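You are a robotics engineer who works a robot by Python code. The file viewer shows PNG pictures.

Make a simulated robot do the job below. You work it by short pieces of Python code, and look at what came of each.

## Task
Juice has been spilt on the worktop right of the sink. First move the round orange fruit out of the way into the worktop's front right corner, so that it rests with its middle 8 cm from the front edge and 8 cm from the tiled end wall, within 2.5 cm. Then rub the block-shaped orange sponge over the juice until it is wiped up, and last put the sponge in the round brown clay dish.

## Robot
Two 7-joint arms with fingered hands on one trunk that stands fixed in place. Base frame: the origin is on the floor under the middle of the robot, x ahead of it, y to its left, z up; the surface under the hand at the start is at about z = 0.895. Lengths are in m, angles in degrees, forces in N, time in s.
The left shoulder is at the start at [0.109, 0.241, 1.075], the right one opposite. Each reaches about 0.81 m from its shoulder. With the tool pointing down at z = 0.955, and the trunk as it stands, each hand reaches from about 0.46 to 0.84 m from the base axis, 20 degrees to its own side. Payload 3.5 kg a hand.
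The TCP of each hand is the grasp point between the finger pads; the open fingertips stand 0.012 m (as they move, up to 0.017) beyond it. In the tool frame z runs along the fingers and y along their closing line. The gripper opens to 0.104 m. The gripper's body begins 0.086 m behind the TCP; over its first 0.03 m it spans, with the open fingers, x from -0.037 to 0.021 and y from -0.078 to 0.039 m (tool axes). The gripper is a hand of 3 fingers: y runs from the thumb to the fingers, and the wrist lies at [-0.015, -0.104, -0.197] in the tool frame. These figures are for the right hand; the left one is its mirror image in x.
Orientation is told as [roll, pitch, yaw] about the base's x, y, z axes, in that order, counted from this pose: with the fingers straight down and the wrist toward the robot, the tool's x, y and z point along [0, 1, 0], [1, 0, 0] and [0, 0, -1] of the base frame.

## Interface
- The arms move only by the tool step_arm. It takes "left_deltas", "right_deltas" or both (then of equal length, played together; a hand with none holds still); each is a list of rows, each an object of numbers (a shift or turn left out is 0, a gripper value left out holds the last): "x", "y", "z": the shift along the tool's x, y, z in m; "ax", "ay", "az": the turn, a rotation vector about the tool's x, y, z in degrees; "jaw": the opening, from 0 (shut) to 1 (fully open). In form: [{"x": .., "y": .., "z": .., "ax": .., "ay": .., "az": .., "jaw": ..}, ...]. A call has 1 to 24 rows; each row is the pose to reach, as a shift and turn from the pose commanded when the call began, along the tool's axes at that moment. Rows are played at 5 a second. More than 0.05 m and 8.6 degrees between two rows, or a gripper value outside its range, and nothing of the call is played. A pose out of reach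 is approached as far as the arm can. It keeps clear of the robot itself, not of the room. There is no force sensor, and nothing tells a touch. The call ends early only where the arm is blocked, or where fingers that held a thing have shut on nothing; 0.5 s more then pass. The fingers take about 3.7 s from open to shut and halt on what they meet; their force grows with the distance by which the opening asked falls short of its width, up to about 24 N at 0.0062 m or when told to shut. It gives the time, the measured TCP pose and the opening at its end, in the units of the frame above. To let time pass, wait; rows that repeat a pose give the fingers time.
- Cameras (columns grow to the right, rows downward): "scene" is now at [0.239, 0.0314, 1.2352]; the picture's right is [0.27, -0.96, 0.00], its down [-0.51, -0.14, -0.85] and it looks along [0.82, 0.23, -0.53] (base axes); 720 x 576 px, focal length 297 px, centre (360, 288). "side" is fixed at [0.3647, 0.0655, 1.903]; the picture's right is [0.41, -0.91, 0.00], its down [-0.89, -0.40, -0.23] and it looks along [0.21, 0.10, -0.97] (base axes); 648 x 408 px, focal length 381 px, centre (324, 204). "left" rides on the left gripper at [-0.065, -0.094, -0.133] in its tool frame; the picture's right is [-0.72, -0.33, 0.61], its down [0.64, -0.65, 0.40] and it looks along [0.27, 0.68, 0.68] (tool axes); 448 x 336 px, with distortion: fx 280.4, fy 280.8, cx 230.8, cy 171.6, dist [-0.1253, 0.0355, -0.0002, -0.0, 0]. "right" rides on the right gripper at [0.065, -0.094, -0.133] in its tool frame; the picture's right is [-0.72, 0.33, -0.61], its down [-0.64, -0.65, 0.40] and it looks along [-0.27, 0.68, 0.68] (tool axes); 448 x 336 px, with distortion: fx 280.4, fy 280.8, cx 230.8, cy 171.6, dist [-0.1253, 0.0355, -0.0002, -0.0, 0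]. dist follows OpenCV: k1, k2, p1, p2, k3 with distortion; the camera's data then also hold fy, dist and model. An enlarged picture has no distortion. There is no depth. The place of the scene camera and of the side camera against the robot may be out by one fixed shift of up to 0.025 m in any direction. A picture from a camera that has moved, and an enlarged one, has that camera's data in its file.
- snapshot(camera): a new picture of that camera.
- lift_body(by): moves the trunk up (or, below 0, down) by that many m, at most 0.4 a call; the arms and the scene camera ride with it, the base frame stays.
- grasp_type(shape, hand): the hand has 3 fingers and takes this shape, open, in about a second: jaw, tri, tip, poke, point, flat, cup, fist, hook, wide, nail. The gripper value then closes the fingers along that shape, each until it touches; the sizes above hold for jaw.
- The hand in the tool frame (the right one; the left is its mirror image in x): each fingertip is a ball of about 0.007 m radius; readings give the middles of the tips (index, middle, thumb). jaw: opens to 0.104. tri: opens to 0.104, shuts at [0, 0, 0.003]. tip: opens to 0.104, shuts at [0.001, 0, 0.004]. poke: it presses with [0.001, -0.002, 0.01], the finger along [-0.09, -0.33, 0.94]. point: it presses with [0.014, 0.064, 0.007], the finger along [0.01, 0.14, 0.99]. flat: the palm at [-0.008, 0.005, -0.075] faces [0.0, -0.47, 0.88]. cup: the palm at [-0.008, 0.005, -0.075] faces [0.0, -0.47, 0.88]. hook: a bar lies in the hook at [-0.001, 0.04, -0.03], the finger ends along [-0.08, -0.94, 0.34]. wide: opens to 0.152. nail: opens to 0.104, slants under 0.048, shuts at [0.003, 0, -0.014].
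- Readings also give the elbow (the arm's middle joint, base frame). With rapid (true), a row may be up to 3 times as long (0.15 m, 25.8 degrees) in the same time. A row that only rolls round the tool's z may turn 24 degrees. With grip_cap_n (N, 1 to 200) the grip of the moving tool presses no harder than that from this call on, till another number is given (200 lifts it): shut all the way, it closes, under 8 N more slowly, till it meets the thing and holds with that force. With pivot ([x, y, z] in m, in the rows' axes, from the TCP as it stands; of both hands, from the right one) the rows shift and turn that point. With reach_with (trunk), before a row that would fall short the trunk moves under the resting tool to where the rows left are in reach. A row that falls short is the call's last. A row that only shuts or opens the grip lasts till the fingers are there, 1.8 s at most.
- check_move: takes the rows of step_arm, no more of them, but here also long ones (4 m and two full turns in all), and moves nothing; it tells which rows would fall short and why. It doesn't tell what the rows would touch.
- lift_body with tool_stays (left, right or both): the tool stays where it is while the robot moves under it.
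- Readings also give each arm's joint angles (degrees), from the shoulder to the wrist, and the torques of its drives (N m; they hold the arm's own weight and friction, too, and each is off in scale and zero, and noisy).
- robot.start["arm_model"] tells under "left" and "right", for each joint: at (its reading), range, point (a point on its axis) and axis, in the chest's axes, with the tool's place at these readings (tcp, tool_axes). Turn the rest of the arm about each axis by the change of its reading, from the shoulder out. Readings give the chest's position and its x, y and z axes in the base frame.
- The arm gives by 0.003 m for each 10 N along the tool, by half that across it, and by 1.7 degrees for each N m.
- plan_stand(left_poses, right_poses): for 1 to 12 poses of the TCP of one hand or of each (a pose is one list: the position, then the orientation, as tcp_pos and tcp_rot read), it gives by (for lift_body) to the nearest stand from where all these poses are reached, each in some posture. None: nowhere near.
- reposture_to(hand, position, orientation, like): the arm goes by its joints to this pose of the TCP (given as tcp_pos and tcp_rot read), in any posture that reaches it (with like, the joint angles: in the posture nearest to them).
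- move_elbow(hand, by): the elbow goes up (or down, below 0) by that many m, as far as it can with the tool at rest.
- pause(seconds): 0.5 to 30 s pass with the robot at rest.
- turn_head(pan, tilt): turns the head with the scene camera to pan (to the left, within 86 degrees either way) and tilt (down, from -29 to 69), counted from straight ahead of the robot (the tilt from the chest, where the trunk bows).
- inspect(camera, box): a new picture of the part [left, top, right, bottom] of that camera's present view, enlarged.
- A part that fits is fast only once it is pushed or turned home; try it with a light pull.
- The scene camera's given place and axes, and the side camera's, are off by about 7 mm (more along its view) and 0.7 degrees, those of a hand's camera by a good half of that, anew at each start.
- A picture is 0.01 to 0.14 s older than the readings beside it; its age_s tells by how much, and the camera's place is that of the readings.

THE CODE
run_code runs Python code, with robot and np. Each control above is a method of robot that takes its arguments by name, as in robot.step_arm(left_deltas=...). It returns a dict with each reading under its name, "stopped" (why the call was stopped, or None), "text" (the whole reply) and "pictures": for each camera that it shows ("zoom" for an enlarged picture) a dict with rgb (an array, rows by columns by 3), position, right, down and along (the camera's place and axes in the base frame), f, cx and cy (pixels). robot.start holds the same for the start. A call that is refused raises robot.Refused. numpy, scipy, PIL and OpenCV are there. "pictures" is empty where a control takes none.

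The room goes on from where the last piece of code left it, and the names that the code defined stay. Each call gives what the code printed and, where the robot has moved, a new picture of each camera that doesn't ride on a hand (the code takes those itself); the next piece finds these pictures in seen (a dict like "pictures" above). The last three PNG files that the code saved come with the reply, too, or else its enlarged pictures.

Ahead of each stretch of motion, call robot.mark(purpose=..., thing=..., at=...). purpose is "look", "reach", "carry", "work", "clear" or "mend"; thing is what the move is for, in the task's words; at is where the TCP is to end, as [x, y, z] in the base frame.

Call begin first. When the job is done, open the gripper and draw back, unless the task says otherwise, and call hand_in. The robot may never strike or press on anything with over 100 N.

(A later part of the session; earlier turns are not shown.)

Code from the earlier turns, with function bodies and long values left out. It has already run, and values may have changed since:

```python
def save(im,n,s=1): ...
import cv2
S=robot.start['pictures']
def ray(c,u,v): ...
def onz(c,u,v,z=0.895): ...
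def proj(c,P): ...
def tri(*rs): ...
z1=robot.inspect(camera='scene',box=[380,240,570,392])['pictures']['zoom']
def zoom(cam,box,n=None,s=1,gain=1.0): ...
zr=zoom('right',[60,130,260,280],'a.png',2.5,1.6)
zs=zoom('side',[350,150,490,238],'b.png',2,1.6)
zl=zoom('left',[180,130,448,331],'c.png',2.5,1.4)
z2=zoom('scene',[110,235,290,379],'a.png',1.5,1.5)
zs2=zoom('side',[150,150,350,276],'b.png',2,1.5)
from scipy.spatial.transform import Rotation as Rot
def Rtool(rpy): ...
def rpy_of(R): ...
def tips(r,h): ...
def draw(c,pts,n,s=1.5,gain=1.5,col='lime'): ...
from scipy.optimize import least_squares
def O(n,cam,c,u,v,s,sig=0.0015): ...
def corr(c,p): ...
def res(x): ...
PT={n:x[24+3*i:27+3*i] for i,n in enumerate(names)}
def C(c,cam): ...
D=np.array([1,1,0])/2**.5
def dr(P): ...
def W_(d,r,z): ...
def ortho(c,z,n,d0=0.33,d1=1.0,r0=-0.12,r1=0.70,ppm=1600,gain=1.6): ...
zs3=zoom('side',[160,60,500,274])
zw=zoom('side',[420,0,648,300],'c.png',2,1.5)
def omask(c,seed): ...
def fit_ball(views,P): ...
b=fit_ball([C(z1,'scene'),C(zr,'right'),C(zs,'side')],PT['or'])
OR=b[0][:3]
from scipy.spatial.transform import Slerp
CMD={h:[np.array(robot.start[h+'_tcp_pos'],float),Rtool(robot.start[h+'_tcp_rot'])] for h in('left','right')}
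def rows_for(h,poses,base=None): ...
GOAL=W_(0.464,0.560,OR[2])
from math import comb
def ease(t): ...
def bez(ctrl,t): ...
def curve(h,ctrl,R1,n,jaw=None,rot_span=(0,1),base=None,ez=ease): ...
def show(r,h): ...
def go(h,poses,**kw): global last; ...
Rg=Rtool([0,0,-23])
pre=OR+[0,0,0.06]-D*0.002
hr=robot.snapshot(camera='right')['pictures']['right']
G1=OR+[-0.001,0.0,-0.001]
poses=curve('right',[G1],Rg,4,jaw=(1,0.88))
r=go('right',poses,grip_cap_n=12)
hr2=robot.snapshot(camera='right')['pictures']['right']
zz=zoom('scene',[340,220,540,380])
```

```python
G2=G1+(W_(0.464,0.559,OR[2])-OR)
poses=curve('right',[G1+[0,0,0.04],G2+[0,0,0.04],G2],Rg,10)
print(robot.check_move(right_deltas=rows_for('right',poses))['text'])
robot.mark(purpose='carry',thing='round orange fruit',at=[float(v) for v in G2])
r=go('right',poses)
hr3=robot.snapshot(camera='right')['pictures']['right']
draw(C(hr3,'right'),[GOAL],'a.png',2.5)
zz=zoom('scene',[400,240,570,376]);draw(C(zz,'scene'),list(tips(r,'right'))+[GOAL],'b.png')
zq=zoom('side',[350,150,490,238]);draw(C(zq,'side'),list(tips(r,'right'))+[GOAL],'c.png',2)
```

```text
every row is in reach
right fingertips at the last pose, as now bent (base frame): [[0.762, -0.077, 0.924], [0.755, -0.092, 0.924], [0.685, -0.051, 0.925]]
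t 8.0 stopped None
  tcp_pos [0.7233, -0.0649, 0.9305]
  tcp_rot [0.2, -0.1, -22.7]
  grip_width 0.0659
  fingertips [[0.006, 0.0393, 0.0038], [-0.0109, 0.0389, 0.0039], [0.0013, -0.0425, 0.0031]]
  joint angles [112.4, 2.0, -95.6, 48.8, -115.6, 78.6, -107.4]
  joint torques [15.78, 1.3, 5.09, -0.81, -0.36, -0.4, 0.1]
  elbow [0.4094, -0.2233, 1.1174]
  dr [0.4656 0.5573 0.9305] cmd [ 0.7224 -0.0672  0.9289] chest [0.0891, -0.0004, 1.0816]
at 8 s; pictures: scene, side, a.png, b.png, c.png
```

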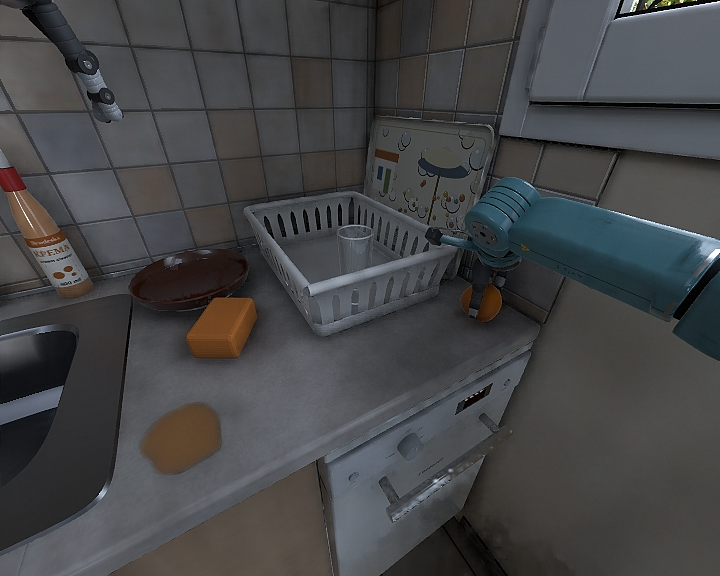

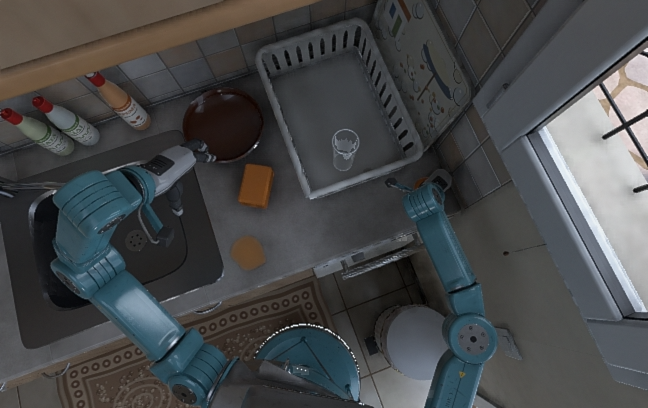

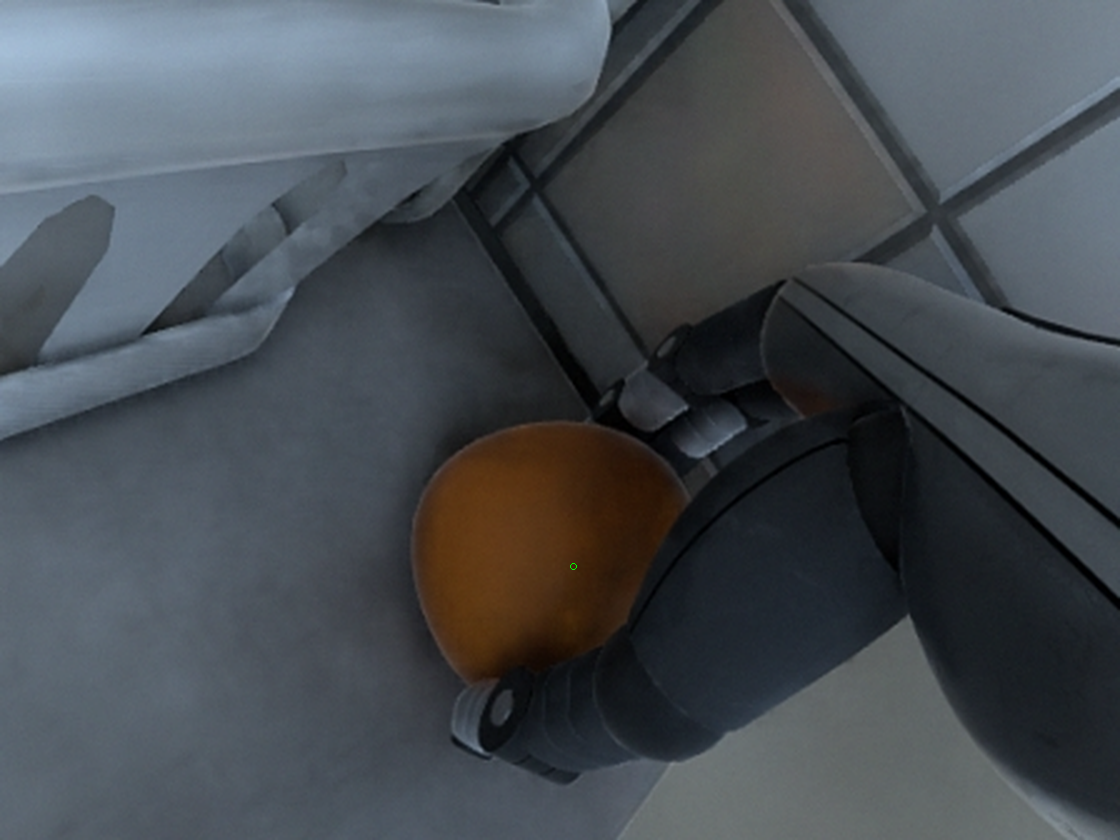

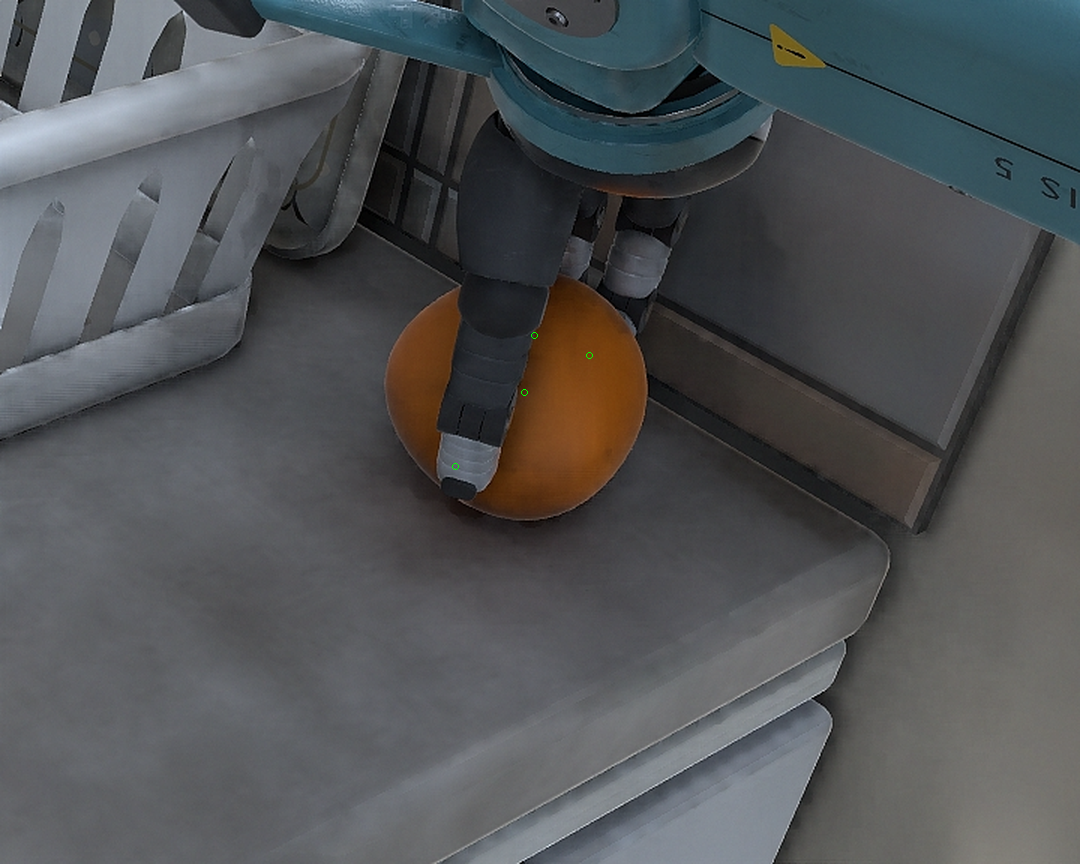

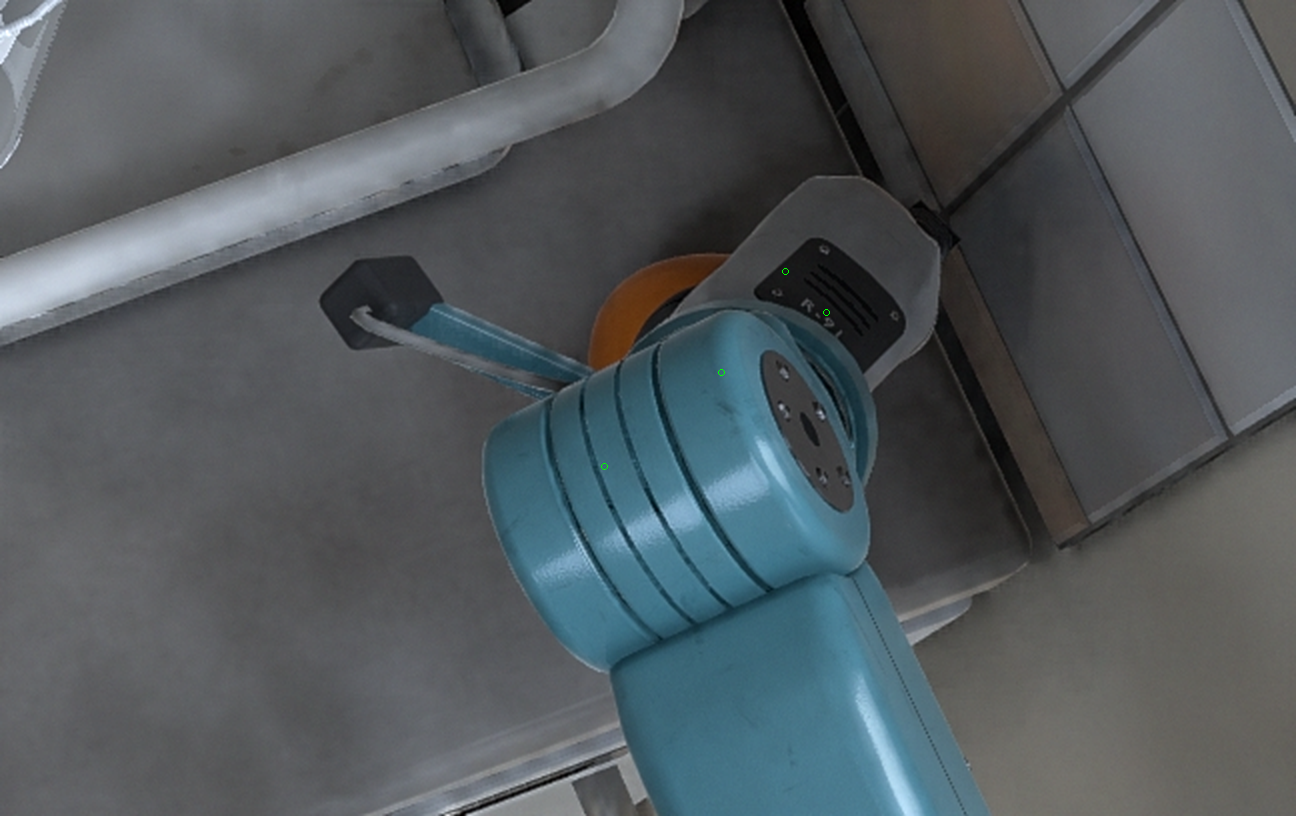

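```python
PARK=np.array([0.56,-0.10,1.12])
robot.mark(purpose='clear',thing='round orange fruit',at=[float(v) for v in PARK])
G3=G2-[0,0,0.001]
r=go('right',[(G3,Rg,None),(G3,Rg,0.84)])
hr4=robot.snapshot(camera='right')['pictures']['right']
draw(C(hr4,'right'),[GOAL],'a.png',2.5)
zz=zoom('scene',[400,240,570,376]);draw(C(zz,'scene'),list(tips(r,'right'))+[GOAL],'b.png')
```

```text
t 9.3 stopped None
  tcp_pos [0.7233, -0.0664, 0.9278]
  tcp_rot [0.1, -0.1, -22.7]
  grip_width 0.0866
  fingertips [[0.0058, 0.0499, 0.0044], [-0.0108, 0.0506, 0.004], [-0.0008, -0.0519, 0.0029]]
  joint angles [112.2, 2.0, -95.8, 48.9, -115.7, 78.5, -107.2]
  joint torques [15.69, 1.47, 5.2, -0.75, -0.41, -0.44, 0.13]
  elbow [0.4089, -0.2187, 1.1128]
  dr [0.4645 0.5584 0.9278] cmd [ 0.7224 -0.0672  0.9279] chest [0.0892, -0.0004, 1.0815]
at 9 s; pictures: scene, side, a.png, b.png
```

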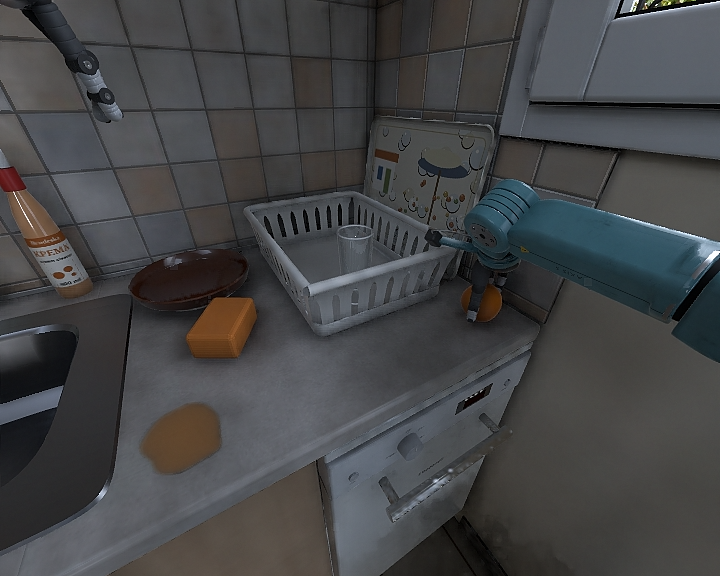

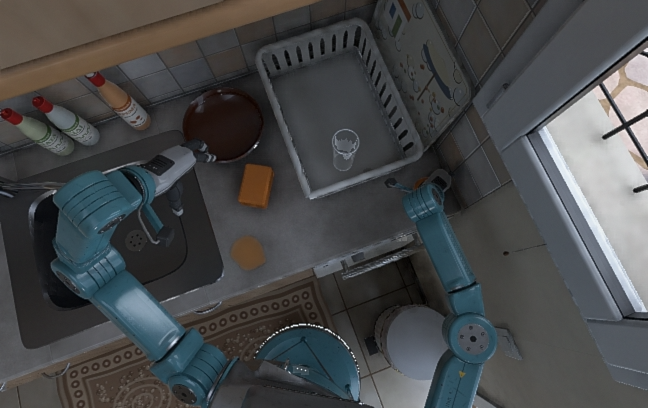

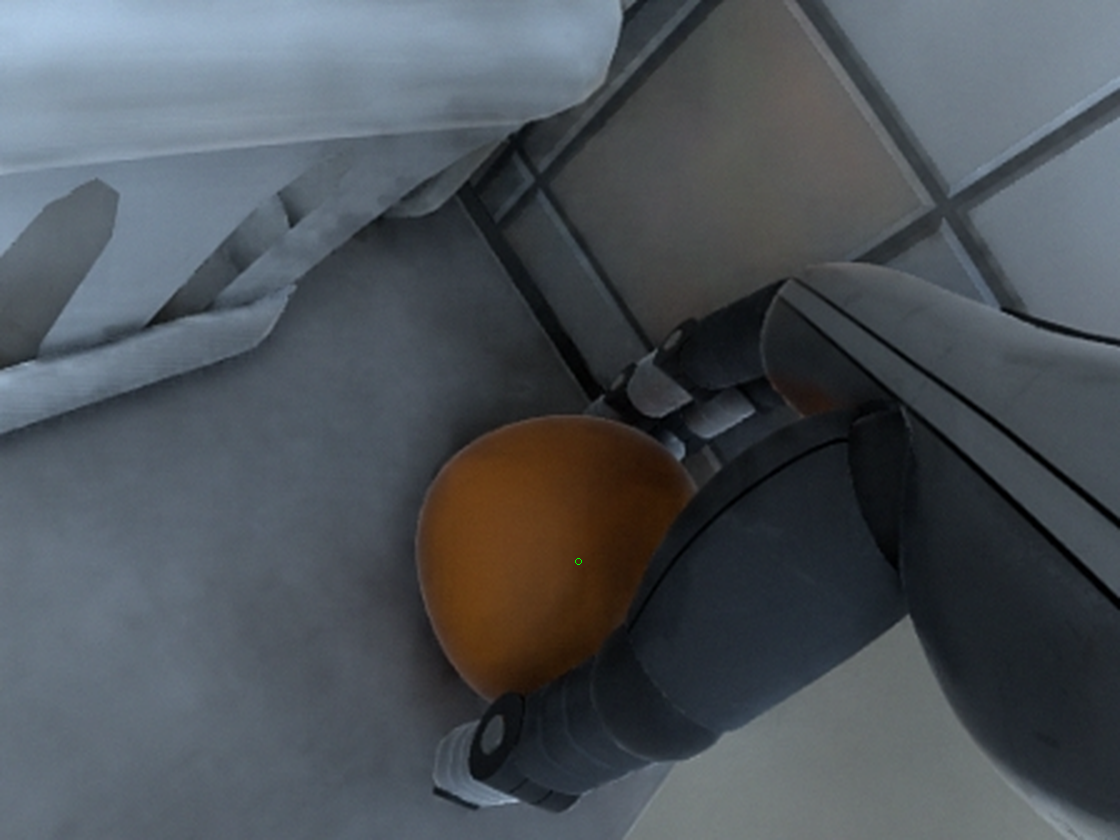

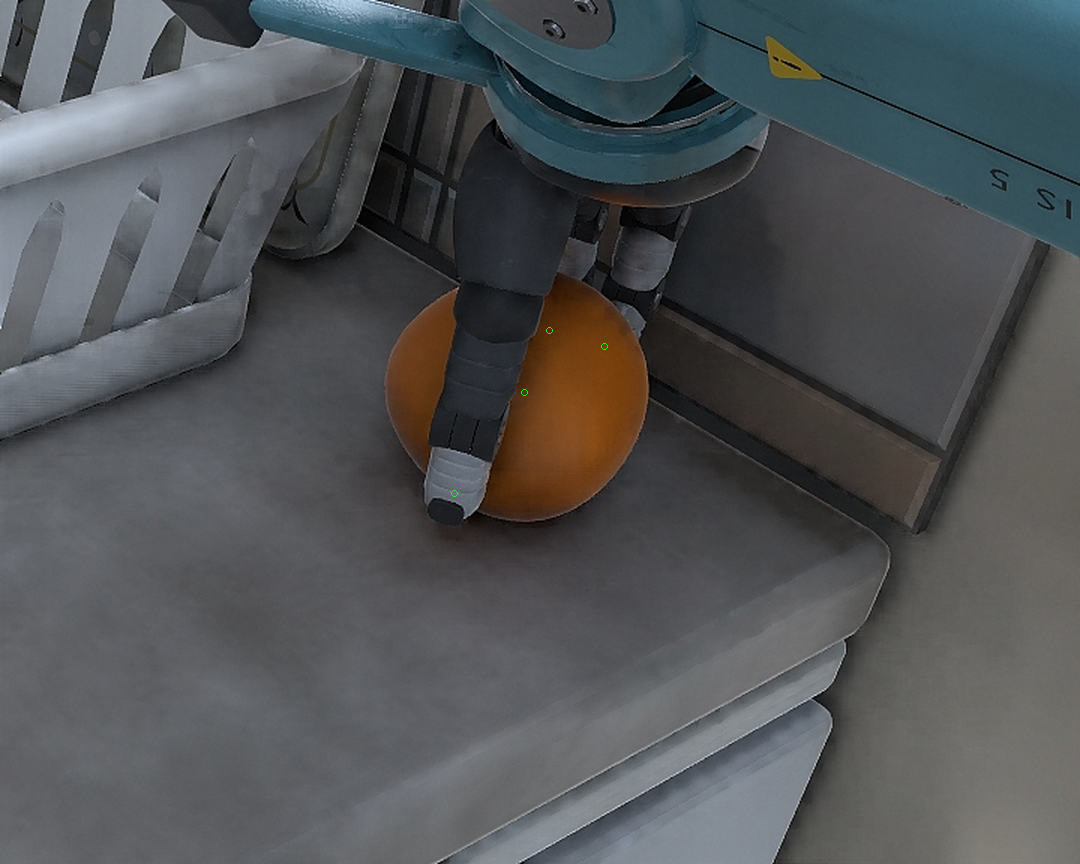

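```python
def box_res(x,RS):
    c=x[:3];R=Rot.from_euler('z',x[3]).as_matrix();h=x[4:7];rad=x[7];out=[]
    for o,d in RS:
        oo=R.T@(o-c);dd=d@R;t0=-(dd@oo)
        ts=t0[:,None]+np.linspace(-.08,.08,321)[None]
        q=np.abs(oo+ts[...,None]*dd[:,None])-(h-rad)
        sd=np.linalg.norm(np.maximum(q,0),axis=2)+np.minimum(q.max(2),0)-rad
        out.append(sd.min(1))
    return np.concatenate(out)
def smask(c,seed,thr=60):
    im=c['rgb'].astype(float);m=(((im[...,0]-im[...,2])/(im.sum(2)+10)>0.2)&(im[...,0]>thr)&(im[...,1]-im[...,2]>12)).astype(np.uint8)
    m=cv2.morphologyEx(m,cv2.MORPH_OPEN,np.ones((3,3)))
    cs,_=cv2.findContours(m,cv2.RETR_EXTERNAL,cv2.CHAIN_APPROX_NONE)
    cs=[k for k in cs if cv2.pointPolygonTest(k,(float(seed[0]),float(seed[1])),False)>=0]
    return cs[0][:,0].astype(float)+.5
SP0=np.array([0.5454,0.360,0.919]);RS=[]
for c in (C(z2,'scene'),C(zs2,'side'),C(zl,'left')):
    k=smask(c,proj(c,SP0),45);k=k[::max(1,len(k)//100)];RS.append((c['position'],np.array([ray(c,u,v)[1] for u,v in k])))
s=least_squares(box_res,np.r_[SP0,np.radians(14.4),.052,.036,.024,.006],args=(RS,),loss='soft_l1',f_scale=0.001)
print(s.x,np.degrees(s.x[3]),np.abs(s.fun).max());SPX=s.x
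# dish rim
rim_sc=[(110,315),(135,258),(240,175),(400,112),(600,81),(740,93),(810,130),(832,180),(790,255),(680,325),(500,388),(300,408),(160,385)]
rim_l=[(283,171),(380,210),(428,320),(405,450),(330,553),(160,222),(92,335)]
def circ(x):
    r=[np.linalg.norm(onz(C(z2,'scene'),u/1.5,v/1.5,x[2])[:2]-x[:2])-x[3] for u,v in rim_sc]
    r+=[np.linalg.norm(onz(C(zl,'left'),u/2.5,v/2.5,x[2])[:2]-x[:2])-x[3] for u,v in rim_l]
    cs=C(zs3,'side')
    for u,v in [(161,225),(538,220),(350,33),(350,414),(215,92),(485,357)]:
        P=W_(1.0-v/1600,-0.12+u/1600,0.895);r.append(np.linalg.norm(onz(cs,*proj(cs,P),x[2])[:2]-x[:2])-x[3])
    return r
s=least_squares(circ,[0.666,0.523,0.93,0.113]);DISH=s.x;print('dish',s.x,dr(s.x[:3]),np.abs(s.fun).max())
cs=C(zs2,'side');im=cs['rgb'].astype(float)
m=((im[...,0]-im[...,2])>12).astype(np.uint8);ks,_=cv2.findContours(m,cv2.RETR_EXTERNAL,cv2.CHAIN_APPROX_NONE)
k=[k for k in ks if cv2.pointPolygonTest(k,(320.,335.),False)>0][0][:,0]+.5
JU=np.array([dr(onz(cs,u,v)) for u,v in k]);print('juice',JU.min(0),JU.max(0),JU.mean(0))
SP=SPX[:3].copy();yaw_s=np.degrees(SPX[3])-90
Rs=Rtool([0,0,yaw_s])
for yw in(-45,-60,yaw_s):
    Rw=Rtool([0,0,yw])
    ps=[(SP+[0,0,.1],Rs),(SP,Rs),(SP+[0,0,.03],Rs),(W_(.53,.05,.92),Rw),(W_(.44,.03,.92),Rw),(W_(.53,.03,.92),Rw),(W_(.44,.09,.92),Rw),(W_(.5,.09,1.0),Rw),(np.r_[DISH[:2],1.0],Rw),(np.r_[DISH[:2],.93],Rw)]
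    print(yw,robot.check_move(left_deltas=rows_for('left',ps))['text'])
zf=zoom('side',[0,60,260,260],'a.png',2,1.5)
```

```text
[0.5452 0.36   0.9205 0.2588 0.0546 0.0372 0.0248 0.0083] 14.82608763900079 0.0009446953049922664
dish [0.6636 0.5193 0.9379 0.1138] [0.8364 0.1021 0.9379] 0.002251770366259301
juice [0.4336 0.0034 0.895 ] [0.5278 0.0916 0.895 ] [0.4794 0.0504 0.895 ]
-45 left hand would fall short: row 5, 7, 9, 10 (row 5: joint 4 at its end (1 is at the shoulder); short by 0.022 m and 0.0 degrees; no clear posture reaches the last pose from here; it does with the tool turned by [21.0, -21.0, 0.0] degrees about the base axes; with reach_with the robot looks for a place from which the rows are in reach)
left fingertips at the last pose, as now bent (base frame): [[0.701, 0.474, 0.927], [0.714, 0.485, 0.926], [0.622, 0.561, 0.928]]
-60 left hand would fall short: row 9, 10 (row 9: the arm is stretched; short by 0.071 m and 0.0 degrees; no clear posture reaches the last pose from here; it does with the tool turned by [15.0, -26.0, 0.0] degrees about the base axes; with reach_with the robot looks for a place from which the rows are in reach)
left fingertips at the last pose, as now bent (base frame): [[0.688, 0.466, 0.927], [0.703, 0.474, 0.926], [0.635, 0.57, 0.928]]
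-75.17391236099921 left hand would fall short: row 9, 10 (row 9: the arm is stretched; short by 0.098 m and 0.0 degrees; no clear posture reaches the last pose from here; with reach_with the robot looks for a place from which the rows are in reach)
left fingertips at the last pose, as now bent (base frame): [[0.673, 0.462, 0.928], [0.69, 0.465, 0.926], [0.649, 0.576, 0.928]]
at 9 s; pictures: scene, side, a.png
```

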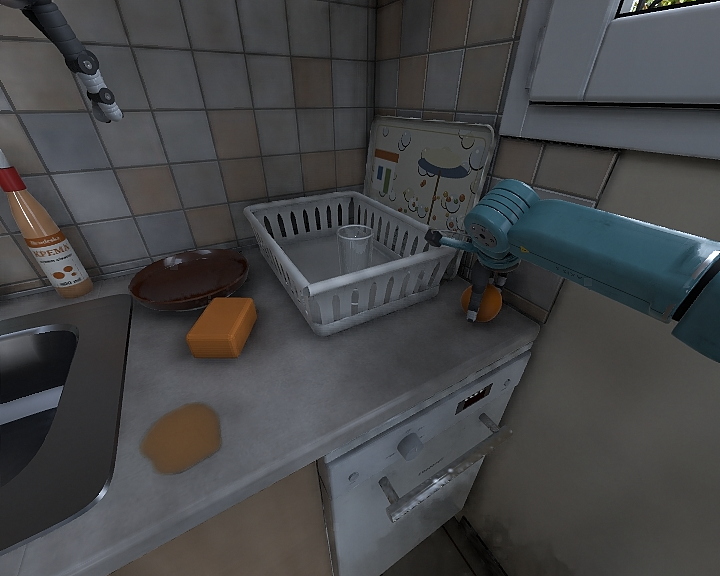

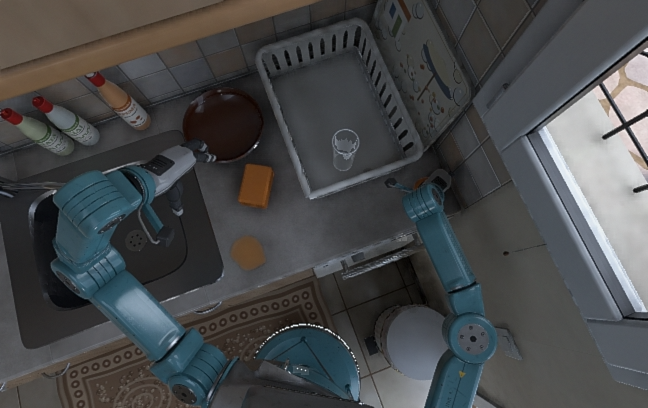

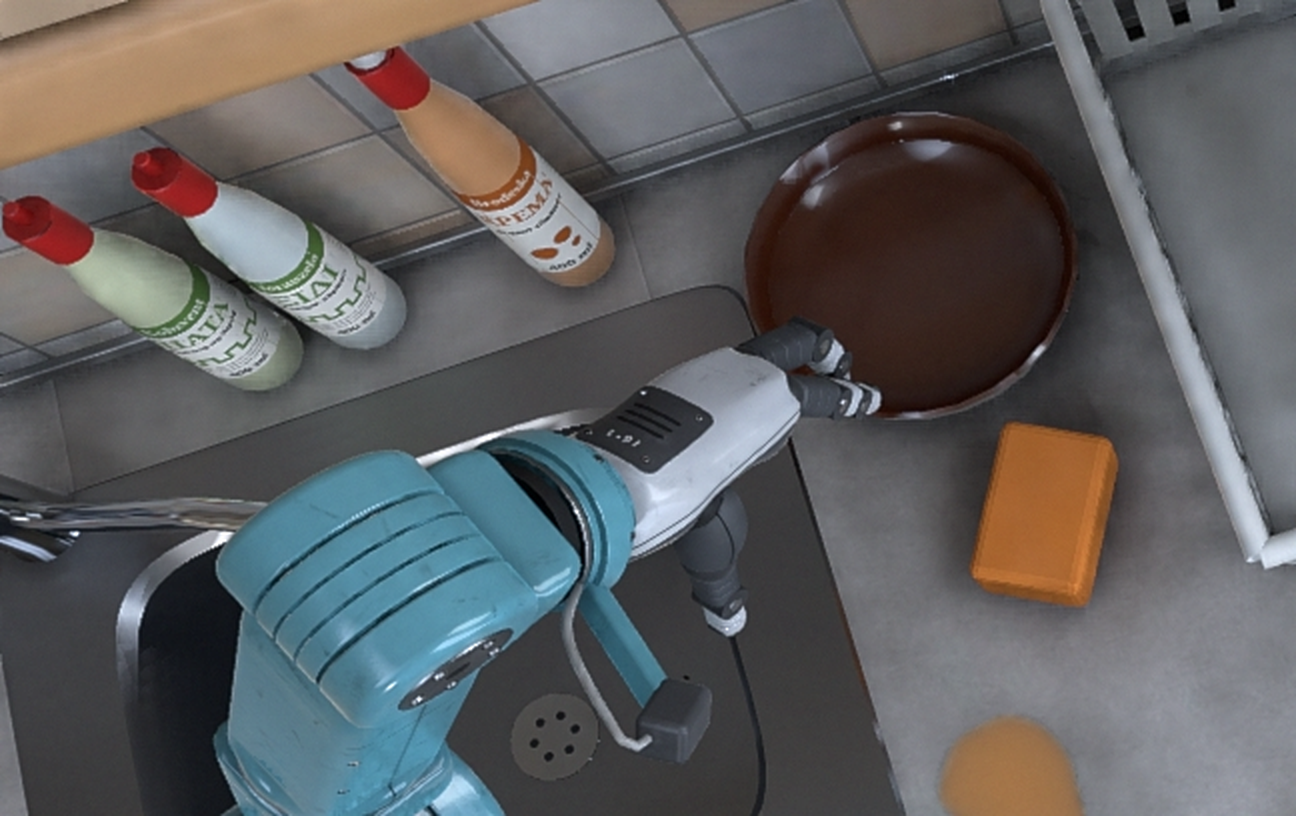

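```python
cf=C(zf,'side')
for nm,u,v in[('base',45,550),('spout0',20,512),('spout1',262,515),('hidden end',570,545),('bottle foot',575,250),('bottle top',365,60)]:
    print(nm,[dr(onz(cf,u/2,v/2,z)) for z in(0.9,1.05,1.15)])
for yw in(-20,-10,0,10):
    Rw=Rtool([0,0,-60]);Rd=Rtool([0,0,yw])
    ps=[(SP+[0,0,.1],Rs),(SP,Rs),(SP+[0,0,.03],Rs),(W_(.53,.05,.92),Rw),(W_(.44,.03,.92),Rw),(W_(.53,.03,.92),Rw),(W_(.44,.09,.92),Rw),(W_(.5,.09,1.0),Rw),(np.r_[DISH[:2],1.0],Rd),(np.r_[DISH[:2],.93],Rd)]
    print(yw,robot.check_move(left_deltas=rows_for('left',ps))['text'])
zd=zoom('scene',[120,240,255,320],'a.png',2,2.2)
zd2=zoom('side',[170,80,280,170],'b.png',2,2.2)
zd3=zoom('left',[190,165,300,290],'c.png',2.5,2.2)
```

```text
base [array([ 0.8616, -0.5119,  0.9   ]), array([ 0.7792, -0.4071,  1.05  ]), array([ 0.7243, -0.3372,  1.15  ])]
spout0 [array([ 0.8944, -0.5233,  0.9   ]), array([ 0.8072, -0.4167,  1.05  ]), array([ 0.7491, -0.3457,  1.15  ])]
spout1 [array([ 0.8345, -0.3697,  0.9   ]), array([ 0.7561, -0.2858,  1.05  ]), array([ 0.7038, -0.2299,  1.15  ])]
hidden end [array([ 0.7402, -0.1789,  0.9   ]), array([ 0.6757, -0.1231,  1.05  ]), array([ 0.6327, -0.0859,  1.15  ])]
bottle foot [array([ 0.9507, -0.1223,  0.9   ]), array([ 0.8552, -0.0749,  1.05  ]), array([ 0.7915, -0.0432,  1.15  ])]
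bottle top [array([ 1.1523, -0.229 ,  0.9   ]), array([ 1.027 , -0.1659,  1.05  ]), array([ 0.9436, -0.1238,  1.15  ])]
-20 every row is in reach
left fingertips at the last pose, as now bent (base frame): [[0.717, 0.494, 0.927], [0.723, 0.509, 0.926], [0.609, 0.539, 0.928]]
-10 every row is in reach
left fingertips at the last pose, as now bent (base frame): [[0.72, 0.503, 0.927], [0.724, 0.52, 0.926], [0.606, 0.529, 0.928]]
0 every row is in reach
left fingertips at the last pose, as now bent (base frame): [[0.722, 0.513, 0.927], [0.723, 0.53, 0.926], [0.605, 0.519, 0.929]]
10 every row is in reach
left fingertips at the last pose, as now bent (base frame): [[0.722, 0.523, 0.927], [0.72, 0.54, 0.926], [0.606, 0.509, 0.929]]
at 9 s; pictures: scene, side, a.png, b.png, c.png
```

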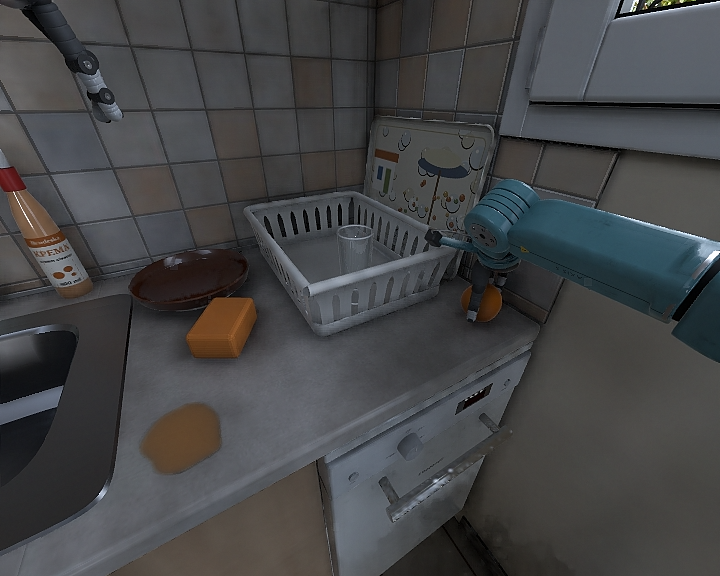

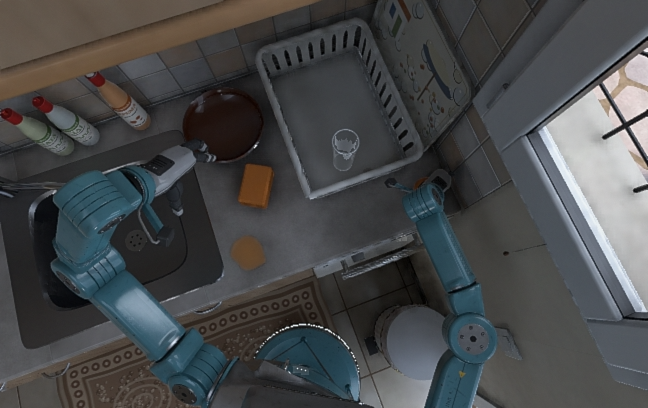

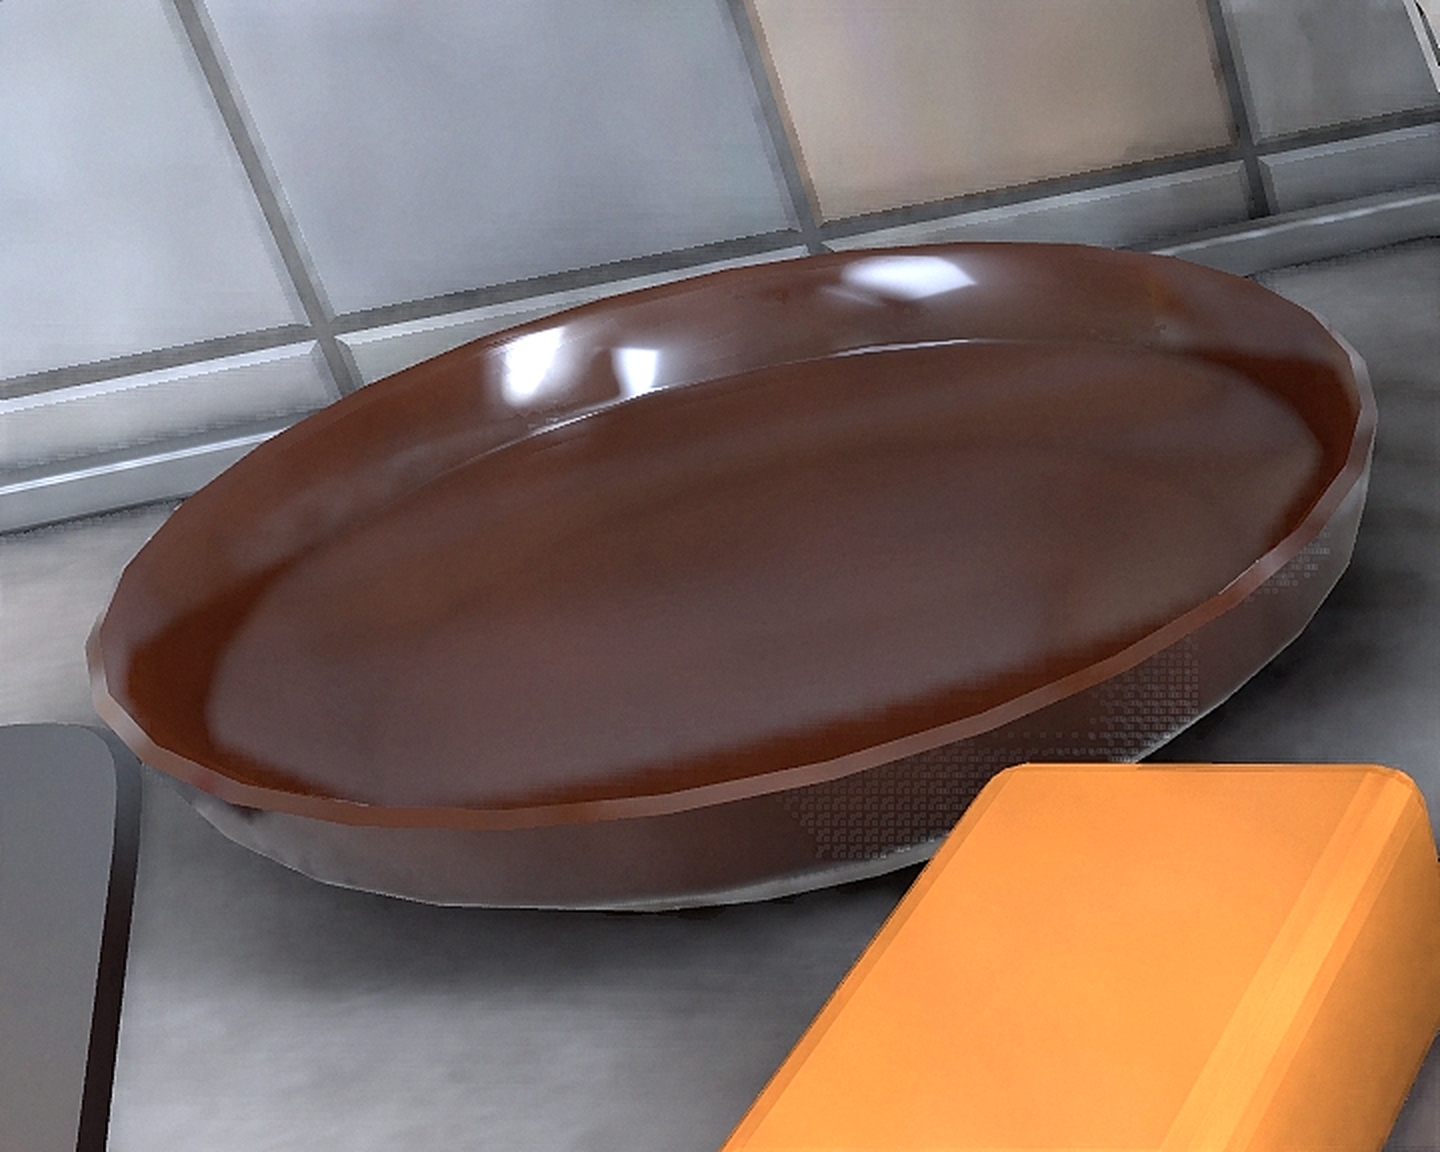

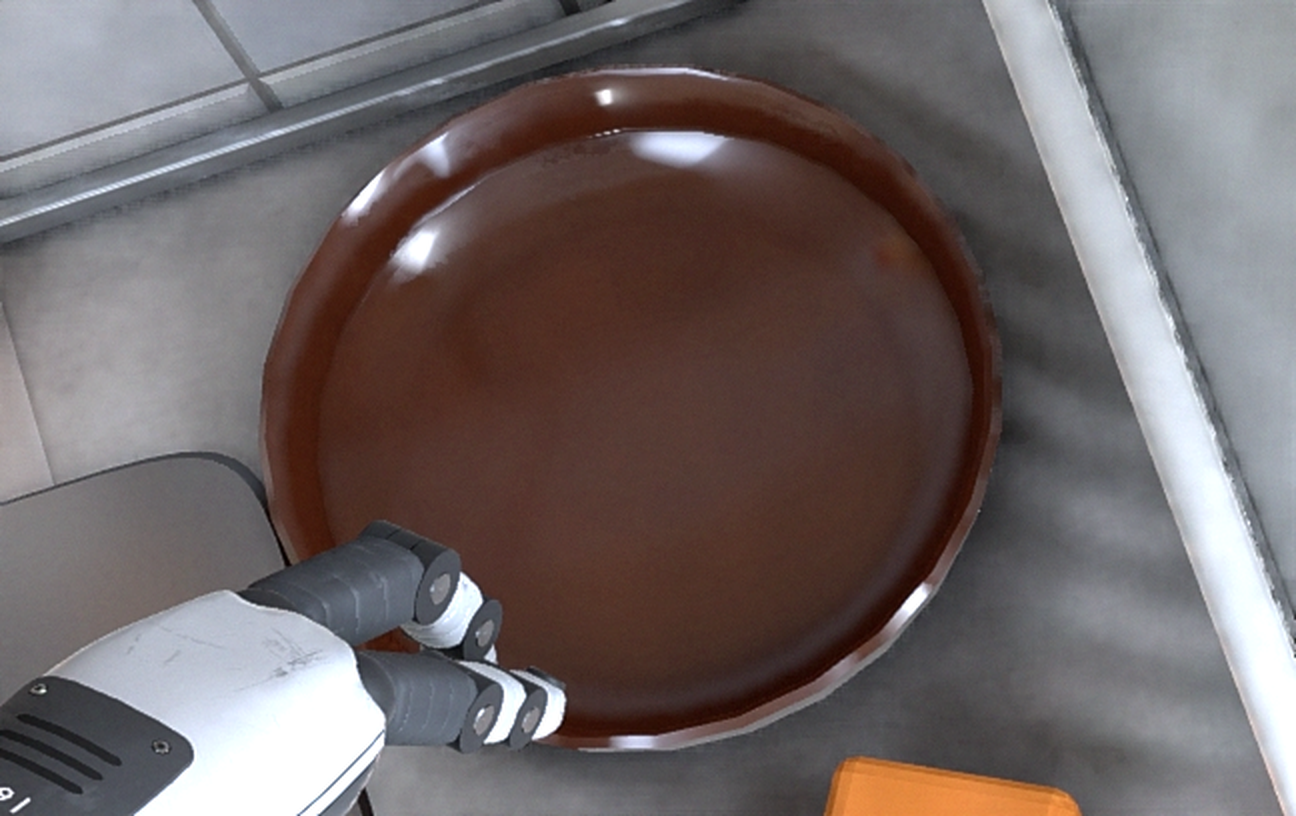

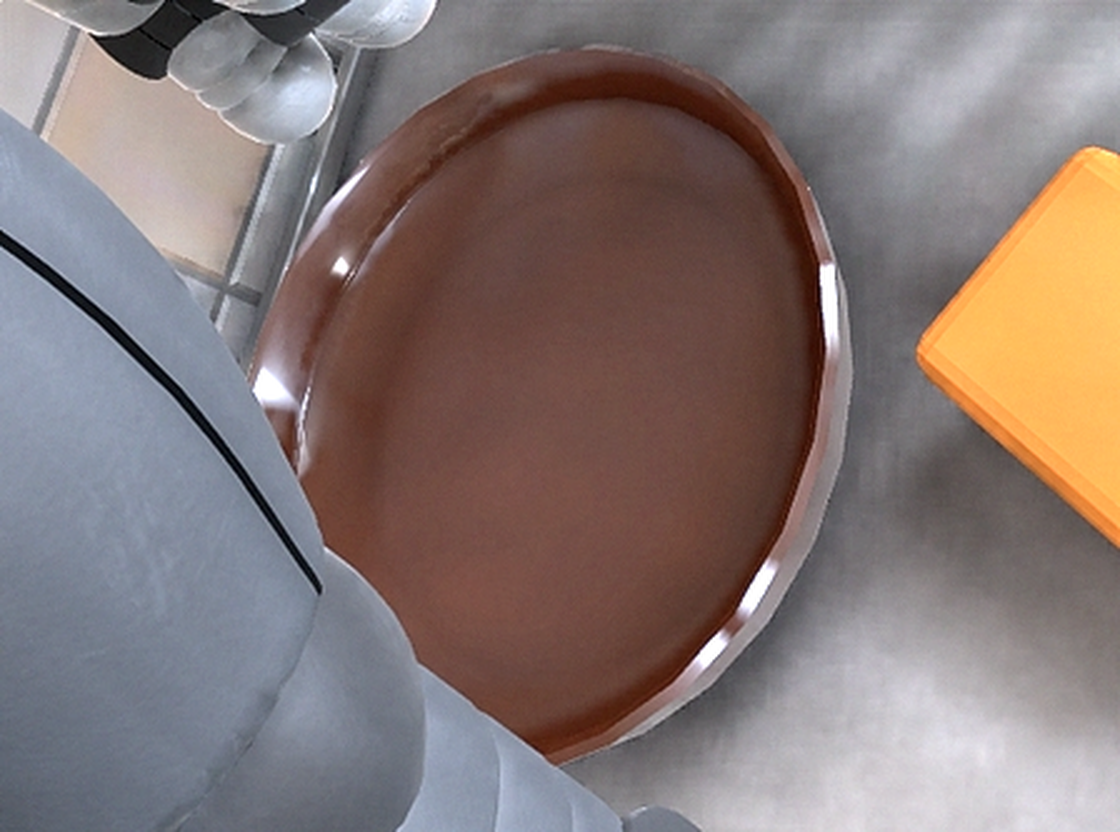

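```python
pr=curve('right',[G3+[0,0,0.12],G3+[0,0,0.17],PARK],Rg,10)
pr=[(p,R,0.84 if i<5 else min(1,0.84+0.04*(i-4))) for i,(p,R,_) in enumerate(pr)]
print([dr(p[0]) for p in pr[:5]])
GS=np.r_[SP[:2],0.924]
preS=GS+[0,0,0.055]
pl=curve('left',[preS+[-0.01,0,0.15],preS],Rs,13,rot_span=(0,1))
print(robot.check_move(right_deltas=rows_for('right',pr))['text'])
t=robot.check_move(left_deltas=rows_for('left',pl))['text'];print(t)
r=go('right',pr)
zo1=zoom('scene',[400,240,570,376]);zo2=zoom('side',[350,150,490,238])
try:
    b=fit_ball([C(zo1,'scene'),C(zo2,'side')],GOAL);print(b,dr(b[0][:3]))
except Exception as e: print(e);b=None
if b is not None and np.linalg.norm(b[0][:2]-GOAL[:2])<0.012 and 'every row' in t:
    robot.mark(purpose='reach',thing='block-shaped orange sponge',at=[float(v) for v in GS])
    r=go('left',pl)
    hl=robot.snapshot(camera='left')['pictures']['left']
    Rb_=Rot.from_euler('z',SPX[3]).as_matrix()
    cor=[SP+Rb_@((SPX[4:7]-0.0035)*[a,b_,c]) for a in(-1,1) for b_ in(-1,1) for c in(-1,1)]
    draw(C(hl,'left'),cor,'a.png',2.5)
    zz=zoom('scene',[110,220,310,380]);draw(C(zz,'scene'),list(tips(r,'left'))+cor,'b.png')
draw(C(zo2,'side'),[GOAL],'c.png',2)
```

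```text
[array([0.4633, 0.5583, 0.9415]), array([0.4631, 0.5582, 0.9659]), array([0.4618, 0.5573, 0.9983]), array([0.4561, 0.5535, 1.0353]), array([0.4396, 0.5426, 1.0703])]
every row is in reach
right fingertips at the last pose, as now bent (base frame): [[0.609, -0.114, 1.115], [0.604, -0.13, 1.115], [0.513, -0.08, 1.116]]
every row is in reach
left fingertips at the last pose, as now bent (base frame): [[0.555, 0.302, 0.977], [0.571, 0.306, 0.976], [0.531, 0.417, 0.978]]
t 11.8 stopped None
  tcp_pos [0.5603, -0.101, 1.1216]
  tcp_rot [0.2, -0.2, -22.7]
  grip_width 0.0978
  fingertips [[0.0055, 0.0582, 0.0035], [-0.0113, 0.0587, 0.0039], [0.0003, -0.0593, 0.0018]]
  joint angles [140.8, 20.9, -92.1, 88.7, -93.9, 100.8, -94.0]
  joint torques [11.34, 0.28, 6.28, -2.69, -0.34, -0.21, 0.05]
  elbow [0.348, -0.3173, 1.2466]
  dr [0.3248 0.4676 1.1216] cmd [ 0.56 -0.1   1.12] chest [0.0897, 0.0004, 1.0799]
(array([ 0.7211, -0.0653,  0.9312,  0.0354]), np.float64(-0.0024437349481417), np.float64(0.002881146792186172)) [0.4637 0.5561 0.9312]
t 15.7 stopped None
  tcp_pos [0.5451, 0.3604, 0.9808]
  tcp_rot [-0.2, -0.2, -75.1]
  grip_width 0.1038
  fingertips [[-0.0057, 0.0584, 0.0025], [0.0111, 0.0594, 0.0035], [0.0002, -0.0585, 0.0023]]
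  joint angles [105.4, 63.0, -71.3, 76.7, 118.1, -89.7, -56.4]
  joint torques [11.86, -0.28, 5.45, 0.79, 0.47, 0.32, 0.13]
  elbow [0.2683, 0.4992, 1.0885]
  dr [0.6403 0.1306 0.9808] cmd [0.5452 0.36   0.979 ] chest [0.0876, -0.0007, 1.0804]
at 16 s; pictures: scene, side, a.png, b.png, c.png
```

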